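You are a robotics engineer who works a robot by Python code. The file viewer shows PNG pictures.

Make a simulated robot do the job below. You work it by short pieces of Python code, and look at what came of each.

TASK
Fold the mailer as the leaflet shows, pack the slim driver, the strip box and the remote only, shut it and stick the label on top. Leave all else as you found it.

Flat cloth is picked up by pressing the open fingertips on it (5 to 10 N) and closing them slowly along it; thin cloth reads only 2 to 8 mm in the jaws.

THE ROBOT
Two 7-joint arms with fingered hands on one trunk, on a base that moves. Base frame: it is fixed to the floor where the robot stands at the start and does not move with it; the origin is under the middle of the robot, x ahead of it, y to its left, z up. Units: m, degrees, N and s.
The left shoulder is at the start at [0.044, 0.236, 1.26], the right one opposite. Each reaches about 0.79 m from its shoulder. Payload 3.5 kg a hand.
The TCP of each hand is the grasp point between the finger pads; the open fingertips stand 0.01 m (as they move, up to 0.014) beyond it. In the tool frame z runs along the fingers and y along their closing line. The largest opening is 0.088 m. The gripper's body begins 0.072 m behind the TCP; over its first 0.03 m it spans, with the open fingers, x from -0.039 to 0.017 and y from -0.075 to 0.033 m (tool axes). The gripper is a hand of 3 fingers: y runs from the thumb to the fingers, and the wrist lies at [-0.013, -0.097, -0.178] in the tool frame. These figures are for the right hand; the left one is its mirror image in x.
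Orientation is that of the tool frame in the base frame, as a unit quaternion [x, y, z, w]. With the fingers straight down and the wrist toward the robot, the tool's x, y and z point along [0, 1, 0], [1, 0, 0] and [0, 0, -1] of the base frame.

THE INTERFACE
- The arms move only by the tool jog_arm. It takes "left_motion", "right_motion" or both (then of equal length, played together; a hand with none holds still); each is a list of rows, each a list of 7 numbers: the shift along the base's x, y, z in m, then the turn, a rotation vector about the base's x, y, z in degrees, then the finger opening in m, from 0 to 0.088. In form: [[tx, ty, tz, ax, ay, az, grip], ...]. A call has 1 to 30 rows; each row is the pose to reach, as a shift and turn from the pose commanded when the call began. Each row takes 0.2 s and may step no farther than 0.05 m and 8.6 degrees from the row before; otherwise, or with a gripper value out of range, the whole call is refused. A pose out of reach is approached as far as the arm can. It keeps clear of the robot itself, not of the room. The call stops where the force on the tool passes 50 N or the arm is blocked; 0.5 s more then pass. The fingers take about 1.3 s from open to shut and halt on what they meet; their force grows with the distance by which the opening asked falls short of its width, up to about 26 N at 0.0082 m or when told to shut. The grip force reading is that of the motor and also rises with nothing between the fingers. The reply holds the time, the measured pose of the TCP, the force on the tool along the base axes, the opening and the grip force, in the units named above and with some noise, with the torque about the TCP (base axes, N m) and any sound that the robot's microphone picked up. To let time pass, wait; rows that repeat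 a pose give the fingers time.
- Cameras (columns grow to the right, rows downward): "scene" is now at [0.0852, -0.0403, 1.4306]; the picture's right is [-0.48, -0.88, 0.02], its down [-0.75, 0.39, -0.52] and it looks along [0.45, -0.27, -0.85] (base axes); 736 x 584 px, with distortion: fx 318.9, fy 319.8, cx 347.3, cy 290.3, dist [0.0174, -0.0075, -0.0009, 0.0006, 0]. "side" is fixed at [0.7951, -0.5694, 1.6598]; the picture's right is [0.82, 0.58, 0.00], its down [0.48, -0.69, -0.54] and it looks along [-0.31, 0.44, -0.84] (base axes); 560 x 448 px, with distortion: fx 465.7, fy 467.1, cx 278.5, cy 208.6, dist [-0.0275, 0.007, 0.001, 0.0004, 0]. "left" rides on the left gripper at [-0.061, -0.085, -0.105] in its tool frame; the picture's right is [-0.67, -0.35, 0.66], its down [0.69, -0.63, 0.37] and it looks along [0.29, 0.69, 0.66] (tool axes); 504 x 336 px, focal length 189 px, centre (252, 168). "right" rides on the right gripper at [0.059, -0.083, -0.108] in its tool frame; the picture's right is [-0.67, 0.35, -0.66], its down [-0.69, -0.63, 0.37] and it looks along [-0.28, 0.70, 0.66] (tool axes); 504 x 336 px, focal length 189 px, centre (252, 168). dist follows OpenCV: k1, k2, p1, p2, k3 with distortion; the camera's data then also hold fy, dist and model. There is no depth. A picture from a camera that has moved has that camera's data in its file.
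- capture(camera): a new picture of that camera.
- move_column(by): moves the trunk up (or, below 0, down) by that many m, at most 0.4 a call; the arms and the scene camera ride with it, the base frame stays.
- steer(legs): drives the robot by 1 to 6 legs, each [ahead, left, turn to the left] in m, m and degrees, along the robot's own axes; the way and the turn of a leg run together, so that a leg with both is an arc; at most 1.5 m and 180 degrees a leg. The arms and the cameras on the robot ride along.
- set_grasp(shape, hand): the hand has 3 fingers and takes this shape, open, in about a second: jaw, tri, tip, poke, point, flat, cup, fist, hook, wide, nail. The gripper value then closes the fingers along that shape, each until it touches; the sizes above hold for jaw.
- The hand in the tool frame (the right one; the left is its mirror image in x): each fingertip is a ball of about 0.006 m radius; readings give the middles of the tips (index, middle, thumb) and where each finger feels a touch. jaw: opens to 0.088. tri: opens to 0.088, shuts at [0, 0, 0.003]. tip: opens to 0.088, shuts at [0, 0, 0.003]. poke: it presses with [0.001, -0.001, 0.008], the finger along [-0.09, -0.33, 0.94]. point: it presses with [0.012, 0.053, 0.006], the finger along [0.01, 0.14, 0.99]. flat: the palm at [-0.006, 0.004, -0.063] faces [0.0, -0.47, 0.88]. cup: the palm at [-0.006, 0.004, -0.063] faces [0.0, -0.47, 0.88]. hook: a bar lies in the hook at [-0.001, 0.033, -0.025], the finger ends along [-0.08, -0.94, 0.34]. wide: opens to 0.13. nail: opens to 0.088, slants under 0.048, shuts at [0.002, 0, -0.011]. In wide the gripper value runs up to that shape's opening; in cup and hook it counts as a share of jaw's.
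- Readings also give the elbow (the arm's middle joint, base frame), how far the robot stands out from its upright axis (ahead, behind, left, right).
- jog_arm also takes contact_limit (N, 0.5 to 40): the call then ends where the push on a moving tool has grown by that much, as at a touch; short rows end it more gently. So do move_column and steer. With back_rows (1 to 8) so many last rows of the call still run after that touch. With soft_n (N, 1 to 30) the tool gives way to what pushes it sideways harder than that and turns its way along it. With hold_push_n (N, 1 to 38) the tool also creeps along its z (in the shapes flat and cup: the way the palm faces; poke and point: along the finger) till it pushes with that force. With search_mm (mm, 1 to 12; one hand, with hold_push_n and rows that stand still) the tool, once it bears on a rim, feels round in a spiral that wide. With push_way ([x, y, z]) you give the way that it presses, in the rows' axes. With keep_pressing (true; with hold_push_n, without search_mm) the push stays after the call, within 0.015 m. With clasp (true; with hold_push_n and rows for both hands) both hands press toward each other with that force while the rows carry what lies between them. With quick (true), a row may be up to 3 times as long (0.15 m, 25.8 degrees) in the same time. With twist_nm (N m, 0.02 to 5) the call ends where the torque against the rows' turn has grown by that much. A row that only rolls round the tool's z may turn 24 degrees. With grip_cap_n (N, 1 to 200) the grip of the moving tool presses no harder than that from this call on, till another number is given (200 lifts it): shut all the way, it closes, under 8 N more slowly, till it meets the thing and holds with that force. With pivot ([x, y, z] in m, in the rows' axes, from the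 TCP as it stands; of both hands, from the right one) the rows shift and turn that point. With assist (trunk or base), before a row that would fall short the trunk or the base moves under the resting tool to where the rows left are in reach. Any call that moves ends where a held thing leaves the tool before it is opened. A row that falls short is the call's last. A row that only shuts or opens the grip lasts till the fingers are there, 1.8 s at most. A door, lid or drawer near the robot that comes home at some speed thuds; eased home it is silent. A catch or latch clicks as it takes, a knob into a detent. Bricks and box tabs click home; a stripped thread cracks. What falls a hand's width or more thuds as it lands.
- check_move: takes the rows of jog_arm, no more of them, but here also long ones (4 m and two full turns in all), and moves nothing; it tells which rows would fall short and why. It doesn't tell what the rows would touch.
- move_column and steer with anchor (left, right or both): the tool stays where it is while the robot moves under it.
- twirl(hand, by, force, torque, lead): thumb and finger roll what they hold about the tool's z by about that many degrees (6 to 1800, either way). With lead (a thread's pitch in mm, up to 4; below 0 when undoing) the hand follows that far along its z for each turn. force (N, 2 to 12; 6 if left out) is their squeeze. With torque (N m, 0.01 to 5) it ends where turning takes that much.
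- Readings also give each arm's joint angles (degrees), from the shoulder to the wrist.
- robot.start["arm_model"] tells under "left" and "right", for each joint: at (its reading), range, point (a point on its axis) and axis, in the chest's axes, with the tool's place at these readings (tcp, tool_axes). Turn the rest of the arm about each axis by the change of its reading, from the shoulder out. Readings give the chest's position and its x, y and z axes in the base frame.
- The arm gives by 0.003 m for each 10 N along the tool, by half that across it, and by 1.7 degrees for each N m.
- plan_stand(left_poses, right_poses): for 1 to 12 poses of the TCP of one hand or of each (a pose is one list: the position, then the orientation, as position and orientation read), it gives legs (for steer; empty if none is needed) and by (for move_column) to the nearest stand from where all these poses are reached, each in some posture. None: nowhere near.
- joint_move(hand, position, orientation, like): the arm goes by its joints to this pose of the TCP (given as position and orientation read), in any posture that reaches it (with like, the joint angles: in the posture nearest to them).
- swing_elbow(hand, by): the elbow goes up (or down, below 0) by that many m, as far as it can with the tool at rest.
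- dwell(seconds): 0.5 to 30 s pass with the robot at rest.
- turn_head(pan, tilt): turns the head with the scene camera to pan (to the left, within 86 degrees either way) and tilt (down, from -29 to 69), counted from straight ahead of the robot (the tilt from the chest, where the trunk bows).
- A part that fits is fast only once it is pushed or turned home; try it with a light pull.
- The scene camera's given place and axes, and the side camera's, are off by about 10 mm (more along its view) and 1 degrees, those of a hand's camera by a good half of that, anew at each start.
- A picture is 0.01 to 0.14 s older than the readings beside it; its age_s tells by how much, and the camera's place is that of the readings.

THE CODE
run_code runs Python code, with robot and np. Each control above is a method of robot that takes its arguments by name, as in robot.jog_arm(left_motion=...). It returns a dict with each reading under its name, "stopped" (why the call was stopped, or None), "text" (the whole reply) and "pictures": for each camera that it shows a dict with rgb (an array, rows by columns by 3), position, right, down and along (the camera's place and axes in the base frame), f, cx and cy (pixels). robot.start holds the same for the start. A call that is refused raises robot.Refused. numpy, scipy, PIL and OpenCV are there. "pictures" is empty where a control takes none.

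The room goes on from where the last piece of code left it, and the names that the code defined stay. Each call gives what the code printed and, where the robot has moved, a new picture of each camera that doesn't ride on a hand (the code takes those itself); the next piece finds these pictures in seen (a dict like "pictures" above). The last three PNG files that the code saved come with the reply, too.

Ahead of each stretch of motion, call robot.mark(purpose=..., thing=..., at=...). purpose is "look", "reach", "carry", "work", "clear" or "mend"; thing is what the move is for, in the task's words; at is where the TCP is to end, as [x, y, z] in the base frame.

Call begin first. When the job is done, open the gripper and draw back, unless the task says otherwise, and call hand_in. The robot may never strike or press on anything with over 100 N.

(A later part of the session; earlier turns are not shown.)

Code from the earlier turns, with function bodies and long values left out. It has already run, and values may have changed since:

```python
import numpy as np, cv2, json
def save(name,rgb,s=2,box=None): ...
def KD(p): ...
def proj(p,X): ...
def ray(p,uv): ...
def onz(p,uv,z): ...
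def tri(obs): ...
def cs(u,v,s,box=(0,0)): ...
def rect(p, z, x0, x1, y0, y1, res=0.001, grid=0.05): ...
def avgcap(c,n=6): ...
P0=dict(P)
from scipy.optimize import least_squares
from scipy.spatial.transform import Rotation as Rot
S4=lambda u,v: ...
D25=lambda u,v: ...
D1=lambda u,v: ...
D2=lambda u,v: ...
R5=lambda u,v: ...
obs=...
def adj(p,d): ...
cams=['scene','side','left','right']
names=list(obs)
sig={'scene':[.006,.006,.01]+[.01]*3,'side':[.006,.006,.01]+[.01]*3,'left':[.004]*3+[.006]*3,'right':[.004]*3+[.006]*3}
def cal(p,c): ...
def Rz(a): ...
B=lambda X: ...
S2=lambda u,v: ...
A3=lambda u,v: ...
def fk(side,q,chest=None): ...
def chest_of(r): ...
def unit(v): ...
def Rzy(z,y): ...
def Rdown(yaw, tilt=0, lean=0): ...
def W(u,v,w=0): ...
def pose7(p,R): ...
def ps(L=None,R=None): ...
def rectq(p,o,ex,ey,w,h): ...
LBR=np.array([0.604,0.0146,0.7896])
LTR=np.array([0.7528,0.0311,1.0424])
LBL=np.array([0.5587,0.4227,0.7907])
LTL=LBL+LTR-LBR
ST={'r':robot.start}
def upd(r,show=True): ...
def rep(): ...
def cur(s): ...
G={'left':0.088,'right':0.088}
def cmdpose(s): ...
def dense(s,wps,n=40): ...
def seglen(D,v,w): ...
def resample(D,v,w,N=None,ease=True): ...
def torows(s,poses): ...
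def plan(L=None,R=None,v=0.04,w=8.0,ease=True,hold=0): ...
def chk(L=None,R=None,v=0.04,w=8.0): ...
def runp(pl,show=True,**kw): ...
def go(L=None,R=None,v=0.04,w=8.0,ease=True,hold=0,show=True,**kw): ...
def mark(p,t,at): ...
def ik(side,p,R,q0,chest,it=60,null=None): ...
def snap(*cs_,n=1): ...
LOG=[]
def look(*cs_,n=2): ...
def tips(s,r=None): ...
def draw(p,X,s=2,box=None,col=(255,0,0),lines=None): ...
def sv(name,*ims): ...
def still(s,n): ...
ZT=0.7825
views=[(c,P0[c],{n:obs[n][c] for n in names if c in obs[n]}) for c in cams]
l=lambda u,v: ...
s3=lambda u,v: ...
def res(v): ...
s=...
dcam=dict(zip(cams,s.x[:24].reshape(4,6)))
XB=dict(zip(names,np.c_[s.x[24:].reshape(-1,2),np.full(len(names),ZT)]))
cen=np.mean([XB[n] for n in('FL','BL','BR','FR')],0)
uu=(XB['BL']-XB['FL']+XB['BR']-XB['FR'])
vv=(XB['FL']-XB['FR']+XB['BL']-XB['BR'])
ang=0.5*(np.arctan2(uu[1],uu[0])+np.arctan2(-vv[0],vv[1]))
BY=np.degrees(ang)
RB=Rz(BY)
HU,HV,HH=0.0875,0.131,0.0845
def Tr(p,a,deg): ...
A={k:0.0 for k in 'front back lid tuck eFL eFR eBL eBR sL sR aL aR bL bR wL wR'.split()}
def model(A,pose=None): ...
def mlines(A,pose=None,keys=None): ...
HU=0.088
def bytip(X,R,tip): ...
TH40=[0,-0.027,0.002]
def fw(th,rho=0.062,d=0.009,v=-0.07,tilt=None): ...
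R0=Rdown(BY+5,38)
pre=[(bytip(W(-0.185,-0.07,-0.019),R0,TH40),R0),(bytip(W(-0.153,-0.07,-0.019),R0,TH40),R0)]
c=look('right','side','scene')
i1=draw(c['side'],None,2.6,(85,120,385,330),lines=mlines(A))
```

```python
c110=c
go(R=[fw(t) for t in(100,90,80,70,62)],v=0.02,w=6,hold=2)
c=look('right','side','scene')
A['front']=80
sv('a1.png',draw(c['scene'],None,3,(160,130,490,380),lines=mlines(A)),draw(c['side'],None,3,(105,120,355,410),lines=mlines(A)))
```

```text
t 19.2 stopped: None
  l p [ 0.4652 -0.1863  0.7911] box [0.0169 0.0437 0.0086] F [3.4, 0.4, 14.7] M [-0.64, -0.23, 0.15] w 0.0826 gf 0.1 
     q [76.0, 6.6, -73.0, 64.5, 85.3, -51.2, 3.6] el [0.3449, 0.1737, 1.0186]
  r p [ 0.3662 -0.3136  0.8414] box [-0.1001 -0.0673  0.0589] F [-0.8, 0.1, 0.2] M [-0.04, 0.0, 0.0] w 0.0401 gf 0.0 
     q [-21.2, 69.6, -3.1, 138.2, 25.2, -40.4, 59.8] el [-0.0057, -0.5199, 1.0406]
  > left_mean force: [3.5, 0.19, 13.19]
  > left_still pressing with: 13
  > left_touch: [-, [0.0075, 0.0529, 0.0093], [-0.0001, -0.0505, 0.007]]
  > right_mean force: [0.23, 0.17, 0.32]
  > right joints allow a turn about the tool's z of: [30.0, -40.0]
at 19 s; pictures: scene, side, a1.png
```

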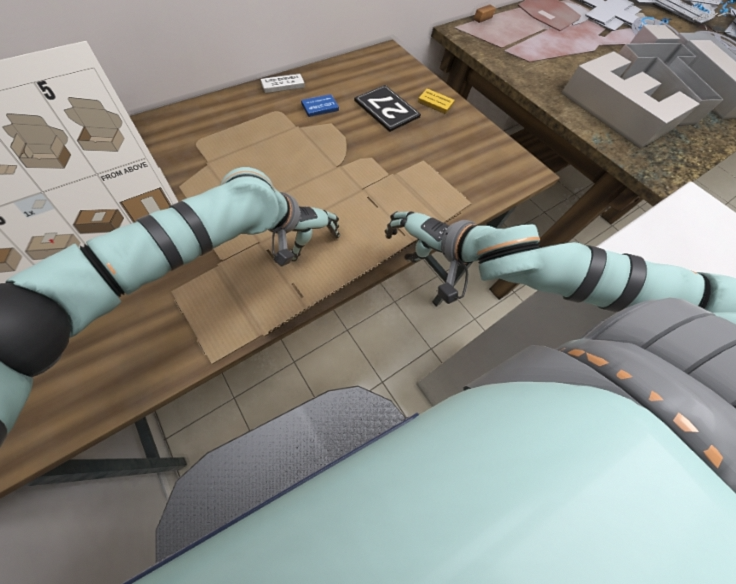

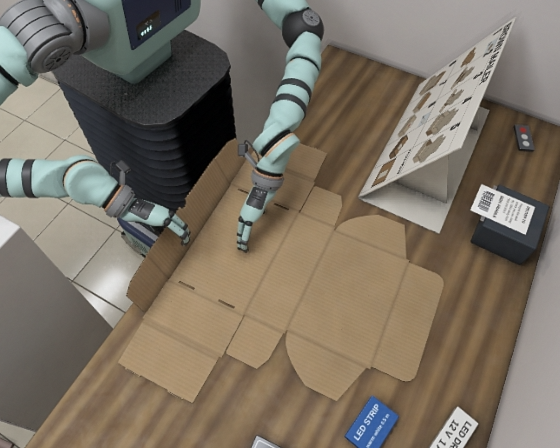

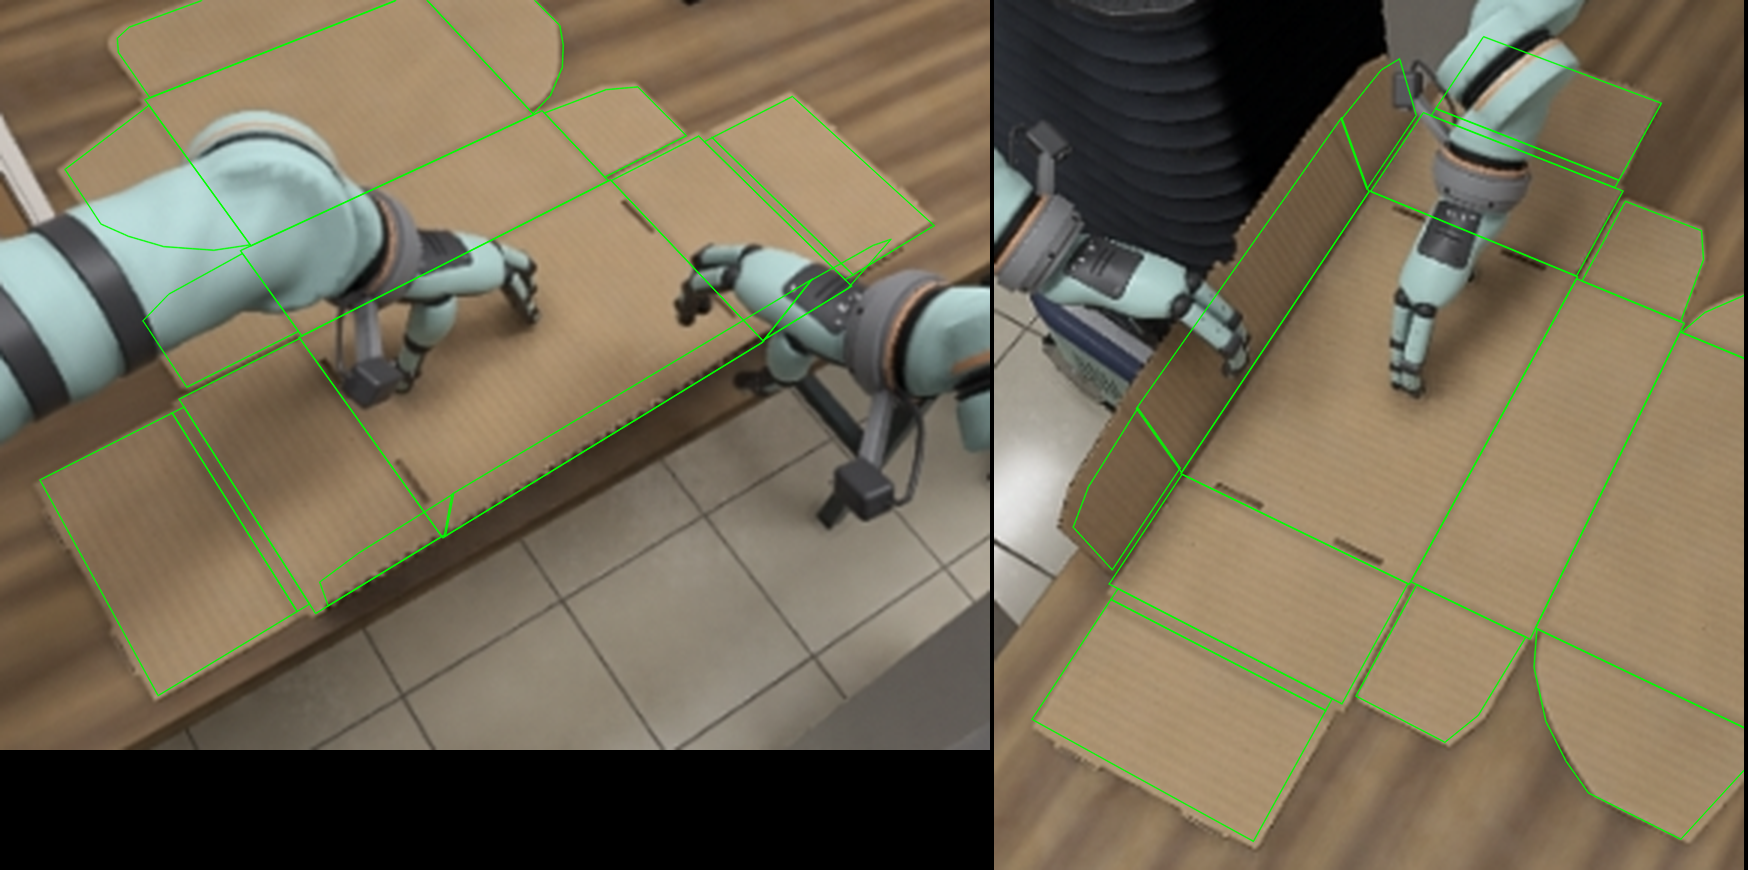

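```python
HV=0.132
def model(A,pose=None):
    c,yaw=pose if pose is not None else (cen,BY)
    T0=np.eye(4);T0[:3,:3]=Rz(yaw);T0[:3,3]=c; T={'floor':T0}; S={}
    S['floor']=[(-HU,HV),(HU,HV),(HU,-HV),(-HU,-HV)]
    T['front']=T0@Tr((-HU,0),(0,1,0),A['front']);S['front']=[(-HU,.131),(-.1726,.131),(-.1726,-.131),(-HU,-.131)]
    T['back']=T0@Tr((HU,0),(0,-1,0),A['back']);S['back']=[(HU,.131),(.1755,.131),(.1755,-.131),(HU,-.131)]
    T['lid']=T['back']@Tr((.1755,0),(0,-1,0),A['lid']);S['lid']=[(.1755,.1225),(.3435,.1225),(.3435,-.1225),(.1755,-.1225)]
    T['tuck']=T['lid']@Tr((.3435,0),(0,-1,0),A['tuck']);S['tuck']=[(.3435,.119),(.401,.118),(.416,.112),(.423,.098),(.423,-.098),(.416,-.112),(.401,-.118),(.3435,-.119)]
    for n,g in(('L',1),('R',-1)):
        ear=[(.0925,.1305),(.0925,.2115),(.156,.2115),(.168,.188),(.172,.1305)]
        T['eF'+n]=T['front']@Tr((0,g*.1305),(g,0,0),A['eF'+n]);S['eF'+n]=[(-a,g*b) for a,b in ear]
        T['eB'+n]=T['back']@Tr((0,g*.1305),(g,0,0),A['eB'+n]);S['eB'+n]=[(a,g*b) for a,b in ear]
        T['s'+n]=T0@Tr((0,g*HV),(g,0,0),A['s'+n]);S['s'+n]=[(-.0875,g*HV),(-.0875,g*.219),(.0875,g*.219),(.0875,g*HV)]
        T['a'+n]=T['s'+n]@Tr((0,g*.219),(g,0,0),A['a'+n]);S['a'+n]=[(-.0805,g*.219),(-.0805,g*.227),(.0805,g*.227),(.0805,g*.219)]
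        T['b'+n]=T['a'+n]@Tr((0,g*.227),(g,0,0),A['b'+n]);S['b'+n]=[(-.0805,g*.227),(-.0805,g*.3125),(.0805,g*.3125),(.0805,g*.227)]
        T['w'+n]=T['lid']@Tr((0,g*.1225),(g,0,0),A['w'+n]);S['w'+n]=[(a,g*b) for a,b in[(.176,.1225),(.185,.146),(.207,.173),(.228,.189),(.2484,.2),(.3085,.2),(.337,.1225)]]
    return T,{k:(np.c_[np.array(S[k]),np.zeros(len(S[k])),np.ones(len(S[k]))]@T[k].T)[:,:3] for k in S}
def mp(A,k,a,b,n=0,pose=None): return (model(A,pose)[0][k]@np.array([a,b,n,1.0]))[:3]
def setpose(c,y):
    global cen,BY,RB
    cen=np.array(c,float);BY=float(y);RB=Rz(BY)
def fit(O,free,pose=True,apply=True):
    def un(v):
        a=dict(A);a.update(dict(zip(free,v[3:]))); return a,((cen+np.array([v[0],v[1],0])*0.001*pose),BY+v[2]*pose)
    def rs(v):
        a,ps_=un(v); T=model(a,ps_)[0]
        return np.r_[np.concatenate([proj(p,(T[k]@np.array([xy[0],xy[1],0,1.]))[:3])[0]-np.array(uv) for p,k,xy,uv in O]),v[:3]*0.02]
    s=least_squares(rs,np.r_[0,0,0,[A[k] for k in free]],loss='soft_l1'); a,ps_=un(s.x)
    print('fit shift mm/deg',s.x[:3].round(1),{k:round(a[k],1) for k in free},'res',rs(s.x)[:-3].round(1))
    if apply: A.update(a); setpose(*ps_)
    return a,ps_
z=lambda u,v:cs(u-994,v,3,(105,120)); zs=lambda u,v:cs(u,v,3,(160,130))
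fit([(c['side'],'eFR',(-.156,-.2115),z(1059,524)),(c['side'],'eFL',(-.156,.2115),z(1386,57)),(c['side'],'bR',(.0805,-.3125),z(1256,847)),(c['side'],'bR',(-.0805,-.3125),z(1031,724)),(c['side'],'wR',(.3085,-.2),z(1688,843)),(c['side'],'bL',(.0805,.3125),z(1665,100)),(c['scene'],'bL',(-.0805,.3125),zs(155,700)),(c['scene'],'bL',(.0805,.3125),zs(36,480)),(c['scene'],'bR',(.0805,-.3125),zs(793,92))],['front'])
z=lambda u,v:cs(u-810,v,2.6,(85,120))
a68=A['front'];A['front']=105
fit([(c110['side'],'eFR',(-.156,-.2115),z(967,472)),(c110['right'],'front',(-.1726,-.131),cs(500,420,1.6)),(c110['right'],'eFR',(-.156,-.2115),cs(567,503,1.6))],['front'],pose=False,apply=False)
A['front']=a68
```

```text
fit shift mm/deg [1.3 0.1 0.3] {'front': np.float64(69.7)} res [-0.3  0.3  0.2 -1.1 -0.2 -0.   0.1  0.3 -0.3  0.2 -0.8  0.2 -0.1 -0.6 -0.4  0.4 -0.6  0.2]
fit shift mm/deg [0. 0. 0.] {'front': np.float64(108.9)} res [ 1.4  3.7  1.4 -0.4 -4.9 10. ]
at 19 s; pictures: none, as the robot has not moved
```

```python
go(R=[fw(t) for t in(75,90,105,120,128,135)],v=0.022,w=6,hold=3)
cA=look('right','side','scene')
go(R=[fw(t) for t in(120,105,90,79)],v=0.022,w=6)
c=look('right','side','scene')
A['front']=90
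sv('a1.png',draw(cA['side'],None,3,(105,120,355,410),lines=mlines({**A,'front':133})),draw(c['side'],None,3,(105,120,355,410),lines=mlines(A)))
```

```text
t 21.4 stopped: None
  l p [ 0.4649 -0.186   0.7911] box [0.0155 0.044  0.0086] F [4.1, -0.9, 13.2] M [-0.41, -0.18, 0.2] w 0.0778 gf 0.1 
     q [76.2, 6.5, -73.1, 64.3, 85.6, -51.6, 3.7] el [0.3445, 0.1747, 1.023]
  r p [ 0.4432 -0.3043  0.8331] box [-0.0242 -0.0695  0.0506] F [-6.0, -0.5, 0.2] M [0.0, 0.01, -0.06] w 0.0401 gf 0.1 
     q [26.4, 74.8, -31.4, 121.1, 71.9, -70.3, 57.0] el [0.1531, -0.5178, 1.0582]
  > left_mean force: [4.15, -0.25, 13.23]
  > left_still pressing with: 13
  > left_touch: [-, [0.0079, 0.0538, 0.0089], [-0.0046, -0.0517, 0.0066]]
  > right_mean force: [-5.35, -0.19, 0.95]
  > right_touch: [-, -, [-0.0016, -0.0234, 0.0058]]
  > right joints allow a turn about the tool's z of: [70.0, -280.0]
t 24.4 stopped: None
  l p [ 0.4665 -0.1872  0.7916] box [0.0169 0.0426 0.0091] F [2.0, -0.3, 13.8] M [-0.46, -0.18, 0.13] w 0.0776 gf 0.0 
     q [76.2, 6.4, -72.9, 64.2, 85.7, -51.4, 3.4] el [0.3449, 0.1711, 1.0194]
  r p [ 0.3858 -0.3091  0.8473] box [-0.0817 -0.0654  0.0648] F [-0.8, -1.1, 0.4] M [-0.02, 0.0, -0.05] w 0.0396 gf 0.0 
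     q [-8.9, 79.1, -10.7, 136.9, 36.0, -47.4, 65.8] el [0.0492, -0.5348, 1.0683]
  > left_still pressing with: 13
  > left_touch: [-, [0.0083, 0.0528, 0.0086], [-0.004, -0.0502, 0.0072]]
  > right joints allow a turn about the tool's z of: [110.0, -30.0]
at 26 s; pictures: scene, side, a1.png
```

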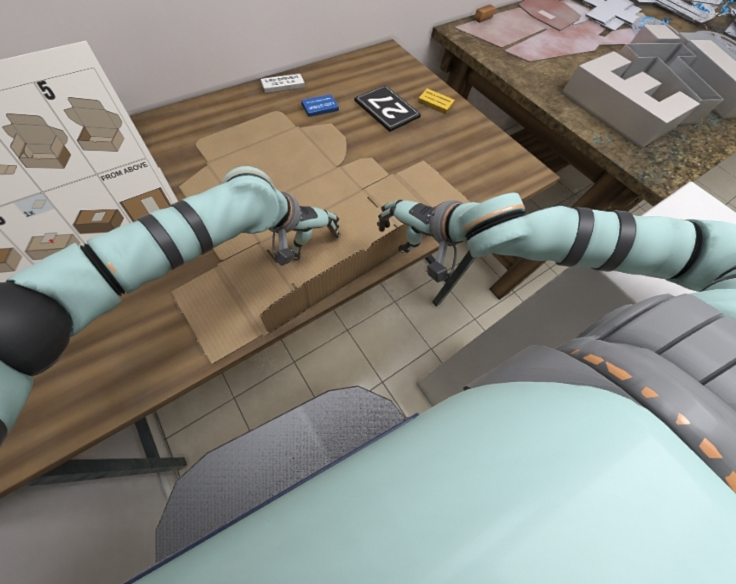

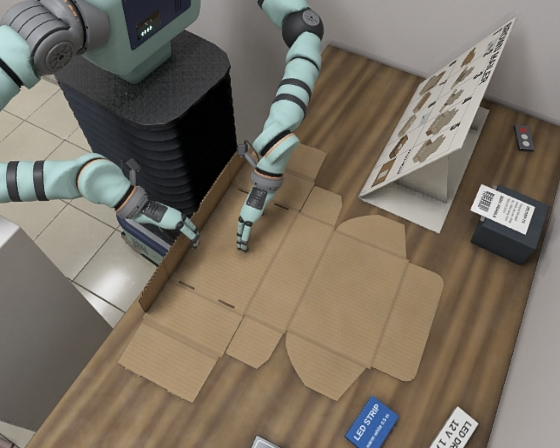

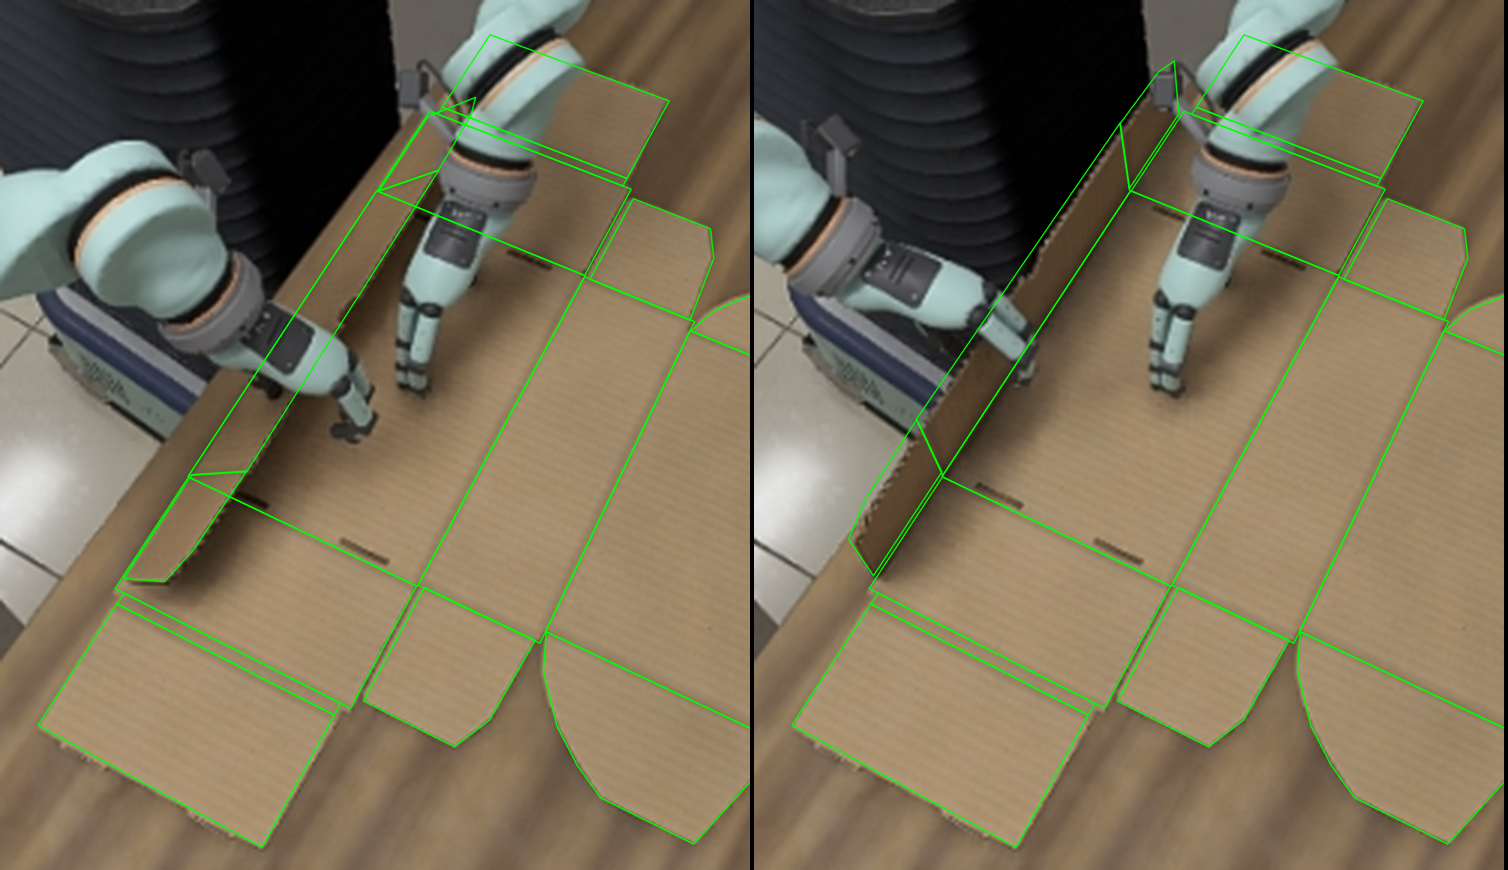

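```python
c=look('right','side','scene','left',n=4)
k=['front','eFL','eFR']
sv('a1.png',draw(c['right'],None,2,lines=mlines(A,keys=k)),draw(c['side'],None,7,(125,225,205,325),lines=mlines(A,keys=k)))
sv('a2.png',draw(c['left'],None,2,lines=mlines(A,keys=k+['floor'])),draw(c['scene'],None,6,(250,250,370,350),lines=mlines(A,keys=k)))
```

```text
at 31 s; pictures: a1.png, a2.png
```

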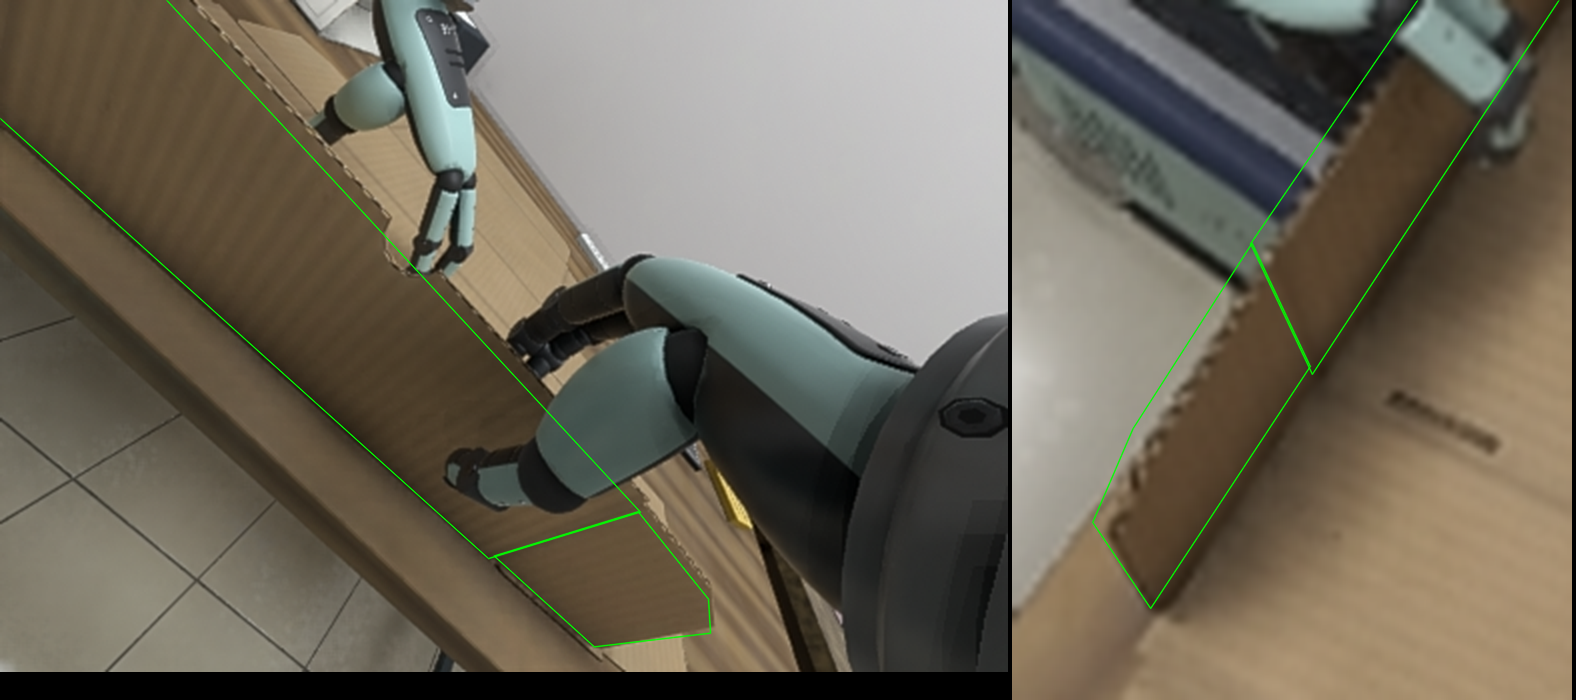

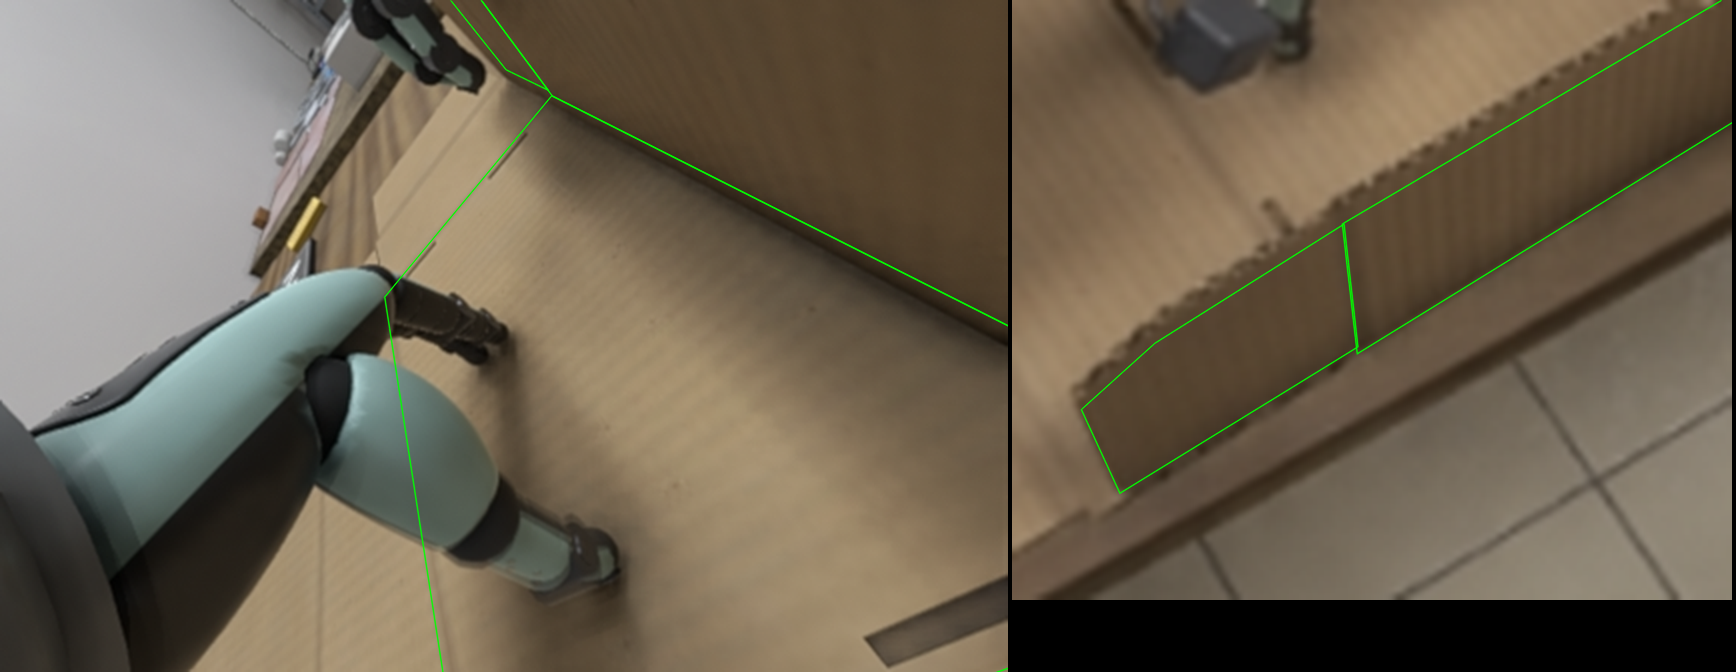

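```python
A['front']=92.5
G['left']=0.088
p,R=cur('right')
Lh=(W(-0.022,-0.03,0.05),Rdown(BY-20),0.0)
L1=[(W(0.015,0.04,0.05),None,0.06),Lh]
R1=[(W(-0.082,-0.075,0.115),Rdown(BY+2,6)),(W(-0.03,-0.19,0.13),Rdown(BY-30,-3))]
chk(L1,R1)
```

```text
check 12 rows: left hand would fall short: row 12 (row 12: the arm would meet the robot's body; short by 0.005 m and 4.0 degrees; no clear posture reaches the last pose from here; it does with the base -0.071 m ahead and -0.071 to the left; it does with the tool turned by [-12.0, -8.0, 0.0] degrees about the base axes; with assist the robot looks for a place from which the rows are in reach)
left fingertips at the last pose, as now bent (base frame): [[0.484, -0.278, 0.827], [0.488, -0.264, 0.825], [0.393, -0.256, 0.83]]
right fingertips at the last pose, as now bent (base frame): [[0.482, -0.429, 0.908], [0.477, -0.442, 0.908], [0.432, -0.415, 0.911]]
at 33 s; pictures: scene, side
```

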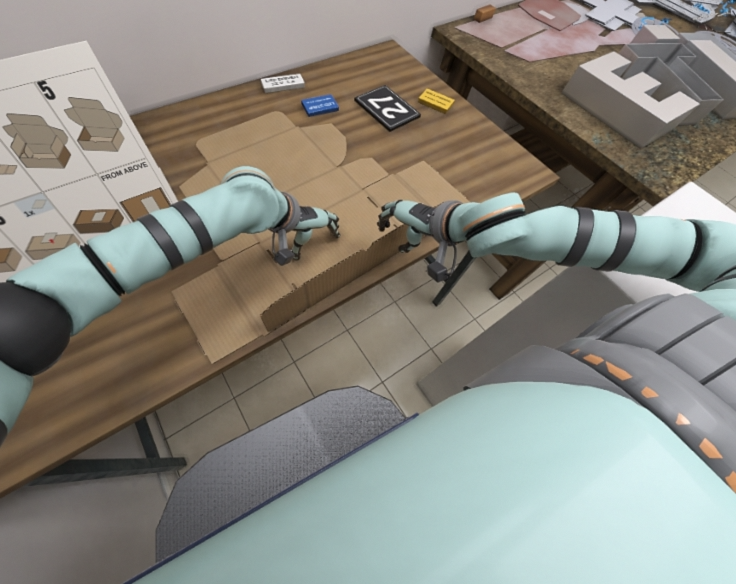

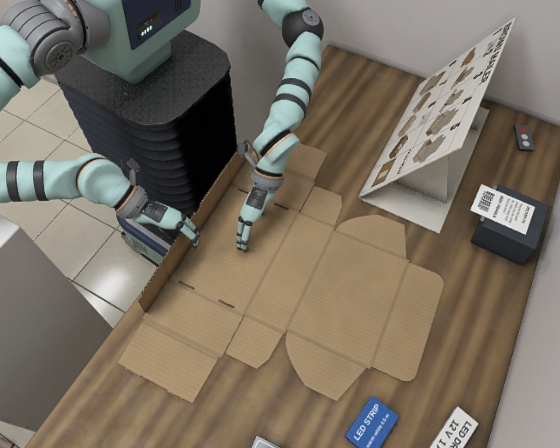

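```python
mark('clear','mailer front wall',W(-0.075,-0.08,0.12))
go(L=[(W(0.015,0.04,0.04),None,0.05)],R=[(W(-0.08,-0.07,0.105),Rdown(BY+3,6)),(W(-0.06,-0.085,0.125),Rdown(BY-10,0))],v=0.03)
mark('reach','mailer back wall',W(0.13,-0.2,0.05))
r=upd(robot.steer(legs=[[0.036,-0.16,8.0]],anchor='left'))
print(r['robot x, y, heading'],r['chest position'],r['stands out'])
r=upd(robot.turn_head(pan=-14,tilt=52),False)
Lh=(W(-0.022,-0.02,0.03),Rdown(BY-20),0.0)
L1=[(W(0.0,0.01,0.045),Rdown(BY-50),0.01),Lh]
R1=[(W(0.13,-0.2,0.06),Rdown(BY-90,-12))]
chk(L1,R1)
```

```text
t 35.1 stopped: None
  l p [ 0.4622 -0.1894  0.8198] box [0.0123 0.0411 0.0373] F [0.1, 0.6, 0.8] M [0.0, -0.04, -0.02] w 0.0546 gf 3.1 
     q [79.7, 8.0, -72.1, 68.4, 87.4, -56.1, 8.8] el [0.354, 0.1775, 1.0349]
  r p [ 0.4097 -0.3246  0.9067] box [-0.0604 -0.0844  0.1242] F [0.1, -0.1, -0.1] M [-0.02, 0.0, 0.02] w 0.0396 gf 0.1 
     q [15.4, 91.0, -16.2, 137.1, 70.6, -73.5, 83.7] el [0.1117, -0.5366, 1.1322]
  > left joints allow a turn about the tool's z of: [40.0, -100.0]
  > right joints allow a turn about the tool's z of: [50.0, -150.0]
t 39.0 stopped: None
  l p [ 0.4649 -0.1883  0.8203] box [0.0152 0.0418 0.0378] F [-0.1, 0.0, 0.3] M [0.0, -0.02, 0.02] w 0.0492 gf 0.1 
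     q [72.8, 28.1, -73.8, 98.1, 85.5, -57.8, 10.9] el [0.3565, 0.1788, 1.0289]
  r p [ 0.4977 -0.4216  0.9074] box [ 0.0115 -0.1938  0.1249] F [-0.9, 0.1, -0.3] M [0.0, 0.03, -0.05] w 0.0396 gf 0.2 
     q [15.3, 91.0, -16.2, 137.0, 70.5, -73.4, 83.6] el [0.2299, -0.6724, 1.1298]
[0.0473, -0.1572, 7.6] [0.0668, -0.1534, 1.1343] [0.465, 0.25, 0.34, 0.606]
check 13 rows: every row is in reach
left fingertips at the last pose, as now bent (base frame): [[0.466, -0.266, 0.808], [0.469, -0.252, 0.807], [0.406, -0.249, 0.809]]
right fingertips at the last pose, as now bent (base frame): [[0.624, -0.432, 0.834], [0.61, -0.434, 0.834], [0.611, -0.383, 0.846]]
at 40 s; pictures: scene, side
```

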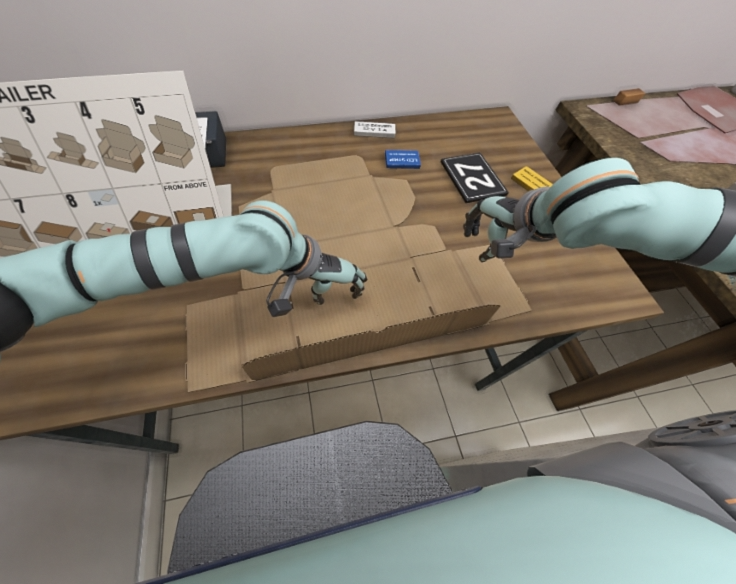

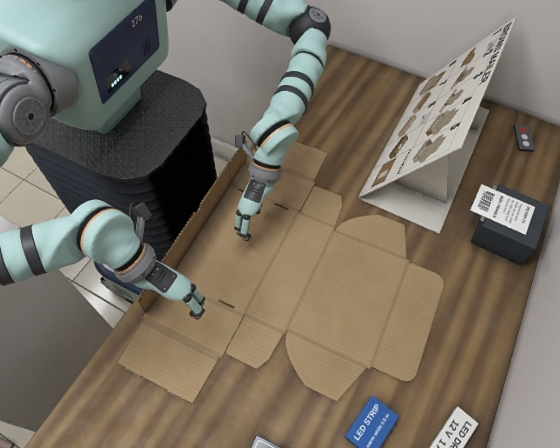

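```python
c=look('scene',n=4)
i0=rectq(c['scene'],LTL,LBR-LBL,LBR-LTR,1000,720)
r=upd(robot.set_grasp(shape='nail',hand='right'),False); print(r['right_fingertips'],r['right_width'])
G['right']=0.088
R1=[(W(0.13,-0.205,0.045),Rdown(BY-90,-12),0.04)]
mark('reach','mailer back wall',R1[0][0])
go(L1,R1,hold=2)
print(ST['r']['right_fingertips'],ST['r']['left_fingertips'])
c=look('scene','side','left','right')
sv('a0.png',i0)
sv('a1.png',draw(c['right'],tips('right'),2,lines=mlines(A,keys=['eBR','sR','back'])),draw(c['scene'],tips('right'),5,(390,170,530,290),lines=mlines(A)))
sv('a2.png',draw(c['left'],None,2),draw(c['side'],tips('right'),5,(190,280,330,400),lines=mlines(A)))
```

```text
[[-0.0002, 0.045, 0.003], [-0.0079, -0.0032, -0.0352], [-0.0012, -0.0504, 0.0011]] 0.0795
t 44.8 stopped: None
  l p [ 0.4355 -0.2552  0.8129] box [-0.0242 -0.0198  0.0304] F [0.5, -0.4, -0.2] M [0.0, -0.03, 0.02] w 0.0 gf 26.4 
     q [64.2, 3.3, -72.9, 98.8, 54.5, -113.9, 115.0] el [0.3321, 0.0627, 0.9572]
  r p [ 0.6154 -0.4134  0.8278] box [ 0.1291 -0.2039  0.0453] F [0.3, -0.5, 0.1] M [-0.03, 0.0, 0.0] w 0.04 gf 0.0 
     q [66.7, 62.0, -66.3, 91.5, 101.5, -118.1, 173.0] el [0.3956, -0.5563, 1.0855]
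  > left_mean force: [0.55, 0.15, 0.15]
  > right_mean force: [-0.04, 0.18, -0.41]
  > left joints allow a turn about the tool's z of: [160.0, -30.0]
  > right joints allow a turn about the tool's z of: [0.0, -100.0]
[[0.0002, 0.0257, -0.011], [-0.0083, -0.0027, -0.0398], [0.0006, -0.0266, -0.0101]] [[-0.0048, -0.0015, 0.0022], [0.0089, 0.0008, 0.0017], [0.0005, 0.0006, 0.0008]]
at 45 s; pictures: scene, side, a0.png, a1.png, a2.png
```

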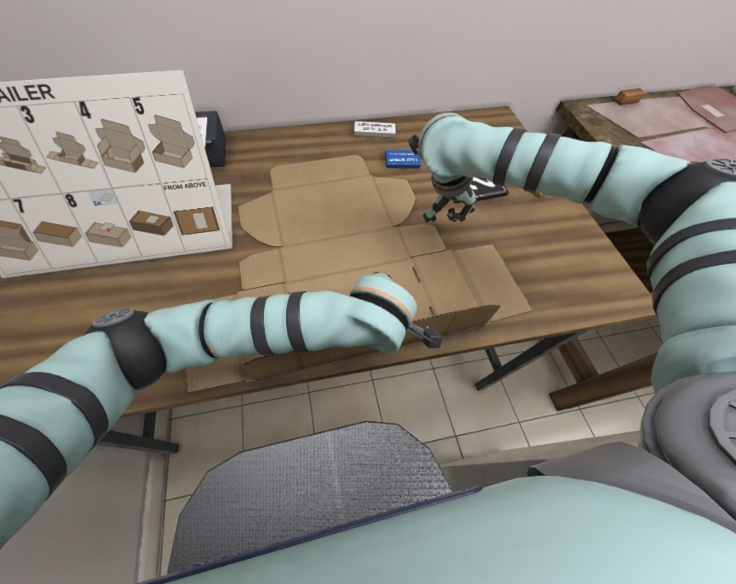

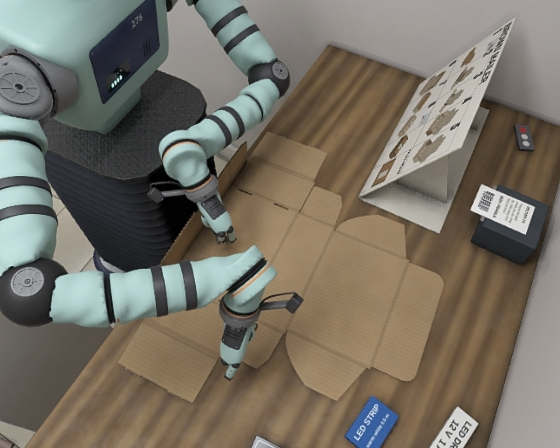

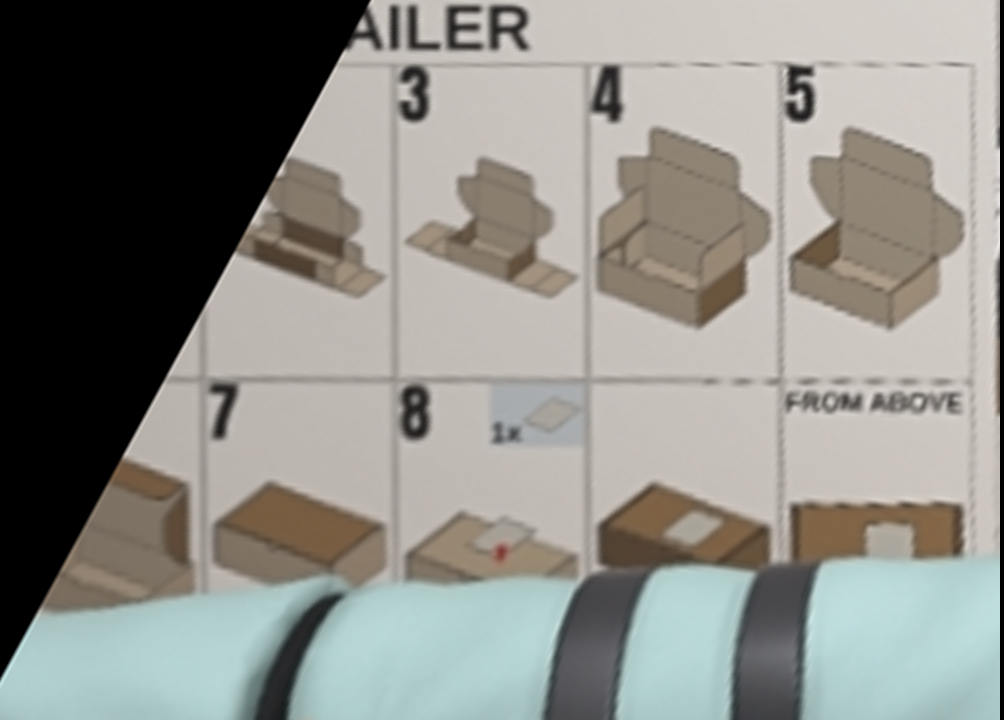

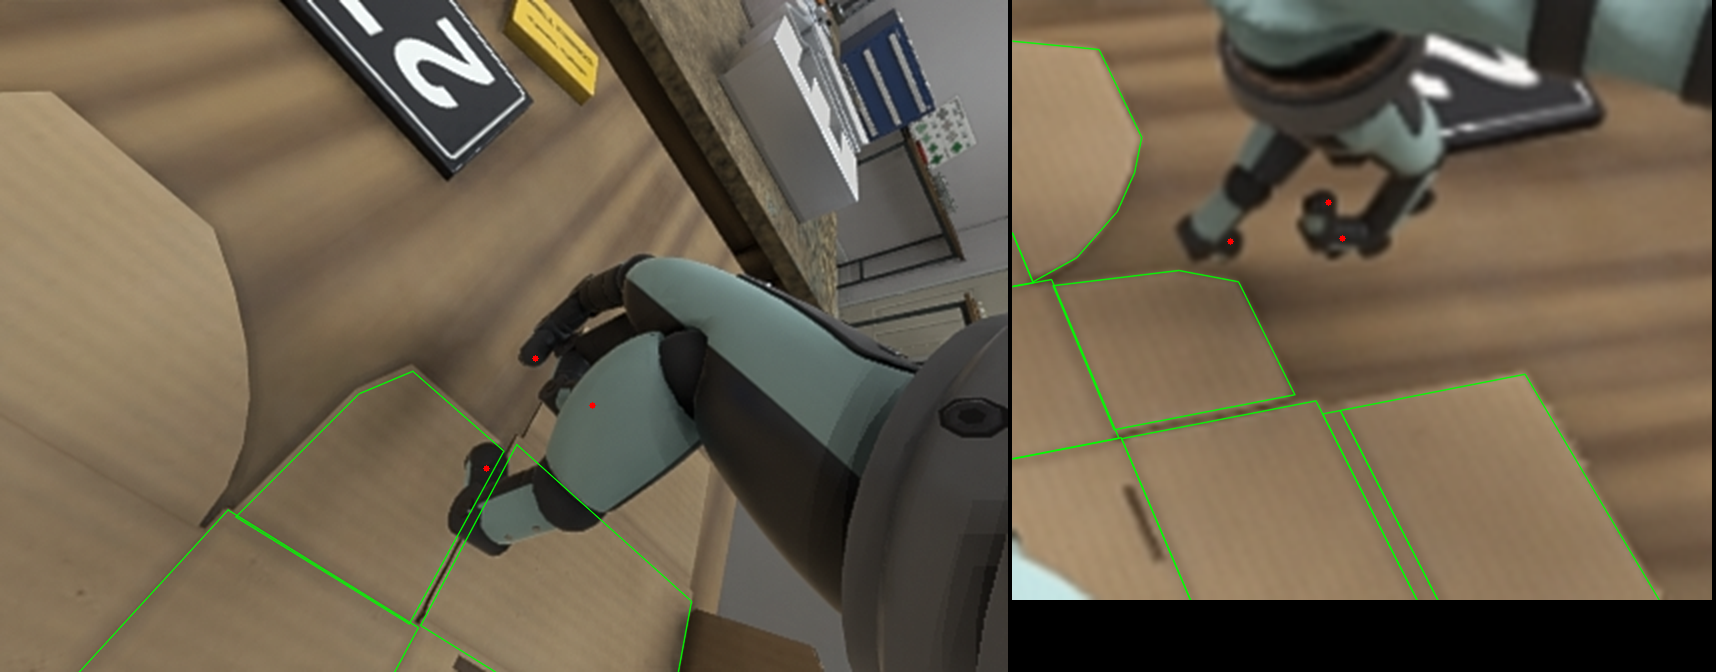

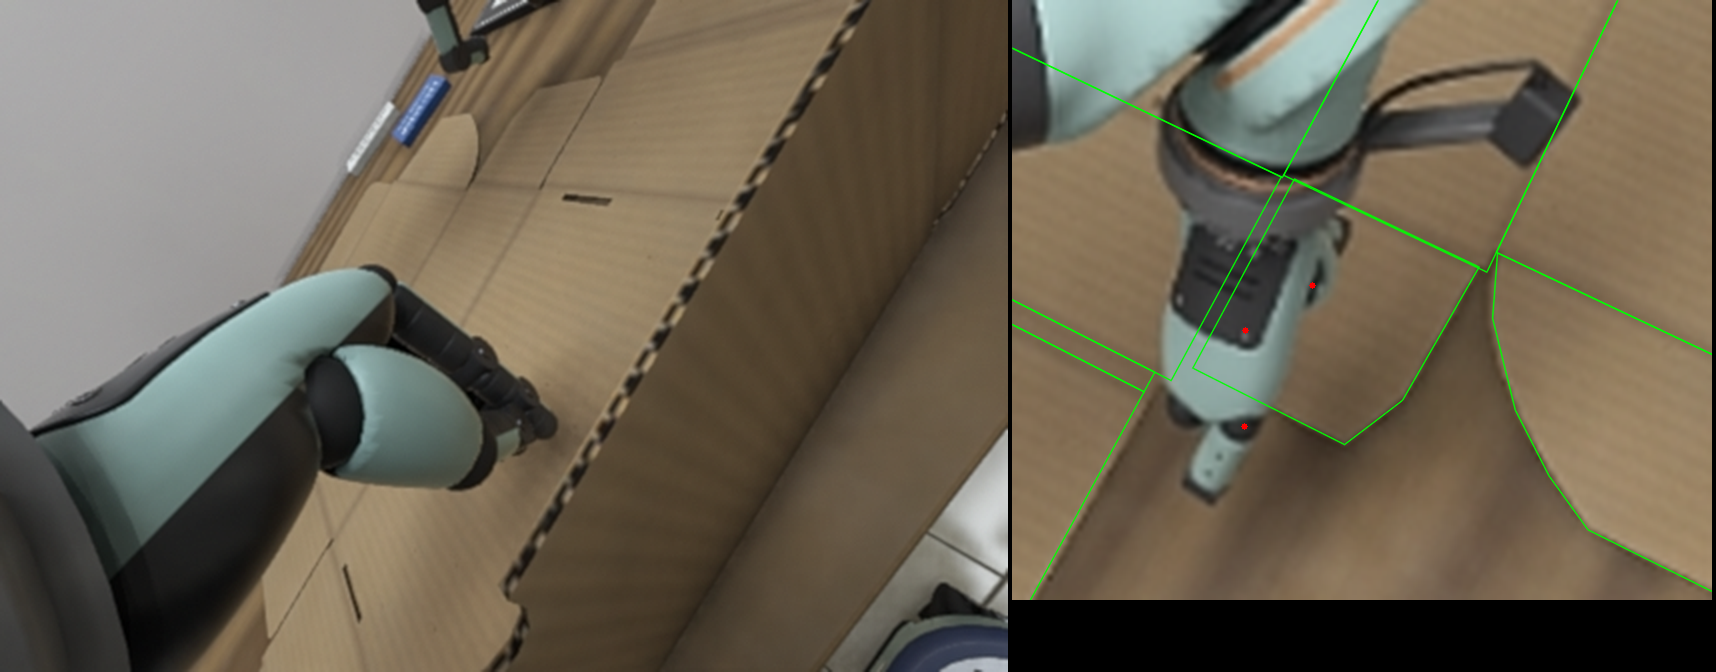

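```python
def RB_(z,y): return RB@Rzy(z,y)
def Rv(deg): return Rot.from_rotvec(RB@np.array([0,-1,0])*np.radians(deg)).as_matrix()   # back-wall fold direction
def seq(side,poses,q=None,chest=None,show=True):
    q=ST['r'][side+'_joint angles'] if q is None else q; out=[]
    for w in poses:
        q,e,a,pts=ik(side,np.array(w[0]),w[1],q,chest or chest_of(ST['r']),it=80); out.append((q,pts))
        if show: print(q.round(),round(e,4),round(a,1),'el',B(pts[3]).round(3),'wr',B(pts[5]).round(3))
    return out
IDX=[0.005,0.049,0.002]
def bwpt(th,rho,d,v): t=np.radians(th); return W(HU+rho*np.cos(t)+d*np.sin(t),v,rho*np.sin(t)-d*np.cos(t))
print('fingers beneath')
S=[(W(0.13,-0.195,0.005),Rdown(BY-90,-15))]
for tl,v_,w_ in((-35,-0.19,0.012),(-55,-0.17,0.012),(-70,-0.145,0.015)):
    R=Rdown(BY-90,tl); S.append((bytip(W(0.145,v_,w_),R,IDX),R))
for th in(30,60,90,110,129):
    R=Rv(th*0.85)@Rdown(BY-90,-70); S.append((bytip(bwpt(th,0.068,0.008,-0.135),R,IDX),R))
seq('right',S)
print('thumb beneath')
THO=[0,-0.05,0.001]
S2=[(W(0.13,-0.2,0.04),Rdown(BY+a,0)) for a in(-45,0,45)]+[(W(0.13,-0.195,0.005),Rdown(BY+90,15))]
for tl,v_,w_ in((25,-0.19,0.012),(35,-0.17,0.02),(40,-0.145,0.03)):
    R=Rdown(BY+90,tl); S2.append((bytip(W(0.145,v_,w_),R,THO),R))
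for th in(30,60,90,110,129):
    R=Rv(th*0.6)@Rdown(BY+90,50); S2.append((bytip(bwpt(th,0.068,0.008,-0.135),R,THO),R))
seq('right',S2);
```

```text
fingers beneath
[ 78.  61. -90.  87. 100. -94. 166.] 0.0 0.0 el [-0.091 -0.297  0.333] wr [ 0.117 -0.147  0.202]
[ 85.  66. -95.  87. 115. -76. 149.] 0.0 0.0 el [-0.096 -0.304  0.369] wr [ 0.127 -0.174  0.243]
[ 70.  69. -75.  82. 128. -75. 131.] 0.0 0.0 el [-0.126 -0.331  0.33 ] wr [ 0.127 -0.234  0.235]
[ 51.  62. -46.  76. 132. -87. 127.] 0.0 0.0 el [-0.148 -0.33   0.262] wr [ 0.127 -0.264  0.214]
[ 34.  68. -35.  97. 109. -56. 114.] 0.0 0.0 el [-0.213 -0.361  0.246] wr [ 0.049 -0.254  0.199]
[ 12.  69. -23. 111.  88. -27.  98.] 0.0 0.0 el [-0.289 -0.376  0.228] wr [-0.037 -0.254  0.166]
[ -7.  39.  -1. 111. 107. -30.  41.] 0.0 0.0 el [-0.386 -0.289  0.116] wr [-0.101 -0.254  0.097]
[ -6.   8.  20. 104. 121. -62.  15.] 0.0 0.0 el [-0.393 -0.152  0.055] wr [-0.125 -0.254  0.037]
[  0.  -4.  33.  90. 137. -86.  -1.] 0.0 0.0 el [-0.359 -0.097  0.047] wr [-0.13  -0.254 -0.026]
thumb beneath
[  52.   64.  -56.  106.   67. -104.  131.] 0.0 0.0 el [-0.152 -0.336  0.268] wr [ 0.053 -0.14   0.218]
[ 48.  76. -56. 107.  61. -57.  71.] 0.0 0.0 el [-0.193 -0.369  0.302] wr [ 0.033 -0.213  0.218]
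[ 47.  75. -52.  91. 111. -48. -18.] 0.0 0.0 el [-0.191 -0.367  0.297] wr [ 0.071 -0.278  0.218]
[  45.   40.   -5.   49.  130. -120.  -57.] 0.0 0.0 el [-0.134 -0.265  0.182] wr [ 0.143 -0.335  0.152]
[  47.   33.    3.   48.  133. -126.  -50.] 0.0 0.0 el [-0.12  -0.237  0.175] wr [ 0.158 -0.308  0.154]
[  48.   30.   10.   44.  139. -132.  -48.] 0.0 0.0 el [-0.115 -0.225  0.172] wr [ 0.158 -0.311  0.14 ]
[  47.   28.   12.   47.  142. -132.  -45.] 0.0 0.0 el [-0.117 -0.215  0.163] wr [ 0.158 -0.296  0.137]
[  44.   25.   18.   47.  150. -136.  -60.] 0.0 0.0 el [-0.13  -0.208  0.146] wr [ 0.139 -0.302  0.106]
[  32.   27.   14.   69.  154. -127.  -74.] 0.0 0.0 el [-0.185 -0.228  0.115] wr [ 0.093 -0.302  0.126]
[  21.   28.   13.   83.  155. -121.  -92.] 0.0 0.0 el [-0.24  -0.24   0.096] wr [ 0.04  -0.302  0.125]
[  15.   27.   14.   89.  156. -120. -105.] 0.0 0.0 el [-0.275 -0.242  0.087] wr [ 0.005 -0.302  0.11 ]
[   9.   26.   14.   91.  157. -121. -119.] 0.0 0.0 el [-0.303 -0.237  0.08 ] wr [-0.023 -0.302  0.088]
at 45 s; pictures: none, as the robot has not moved
```

```python
mark('work','mailer floor (hold down)',W(-0.02,-0.02,0.008))
go(L=[(W(-0.02,-0.02,0.014),)],v=0.02,show=False)
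r=upd(robot.jog_arm(left_motion=still('left',6),hold_push_n=15,keep_pressing=True))
NI=[0.0002,0.0257,-0.011]
Rn=Rdown(BY-88,-7)
R1=[(bytip(W(0.135,-0.228,0.012),Rn,NI),Rn)]
mark('reach','mailer back ear edge',R1[0][0])
go(R=R1,v=0.025,show=False)
p,R=cur('right')
go(R=[(p-[0,0,0.016],)],v=0.004,contact_limit=2)
print(B(tips('right')))
```

```text
t 47.5 stopped: None
  l p [ 0.4422 -0.2544  0.7897] box [-0.0175 -0.02    0.0072] F [2.6, 1.6, 15.1] M [0.09, -0.02, -0.01] w 0.0 gf 25.8 
     q [63.9, 3.6, -75.5, 95.5, 50.7, -108.0, 113.3] el [0.3302, 0.0636, 0.9574]
  r p [ 0.6151 -0.413   0.8279] box [ 0.1288 -0.2035  0.0454] F [-0.7, -0.2, 0.2] M [0.03, 0.01, 0.02] w 0.04 gf 0.0 
     q [66.6, 61.8, -66.3, 91.2, 101.3, -117.9, 172.7] el [0.3896, -0.5564, 1.0867]
  > left_mean force: [2.95, -0.1, 11.17]
  > left_still pressing with: 15
  > left_touch: [-, [0.0064, 0.0015, 0.003], -]
  > right_mean force: [-0.05, 0.08, 0.11]
  > left joints allow a turn about the tool's z of: [150.0, -30.0]
t 49.9 stopped: stopped in row 4 (right hand): the force on the tool changed by as much as was asked; the commanded pose now lies on the row's line, as far along as the tool got
  l p [ 0.4422 -0.2544  0.7897] box [-0.0175 -0.02    0.0072] F [4.7, 1.8, 15.2] M [0.12, 0.0, -0.02] w 0.0 gf 25.8 
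     q [63.9, 3.6, -75.5, 95.5, 50.7, -108.1, 113.3] el [0.3302, 0.0636, 0.9574]
  r p [ 0.6202 -0.4125  0.7792] box [ 0.1339 -0.2038 -0.0033] F [0.1, 0.0, 0.5] M [0.02, 0.03, 0.0] w 0.0402 gf 0.1 
     q [64.1, 55.6, -69.4, 85.8, 92.1, -115.6, 171.8] el [0.399, -0.5333, 1.0565]
  > left_still pressing with: 15
  > left_touch: [-, [0.0064, 0.002, 0.0029], -]
  > right joints allow a turn about the tool's z of: [0.0, -100.0]
  > stopped in row 4 (right hand): the force on the tool changed by as much as was asked; the commanded pose now lies on the row's line, as far along as the tool got
[[ 0.135  -0.2306  0.004 ]
 [ 0.1257 -0.2062  0.0365]
 [ 0.1337 -0.1786  0.01  ]]
at 50 s; pictures: scene, side
```

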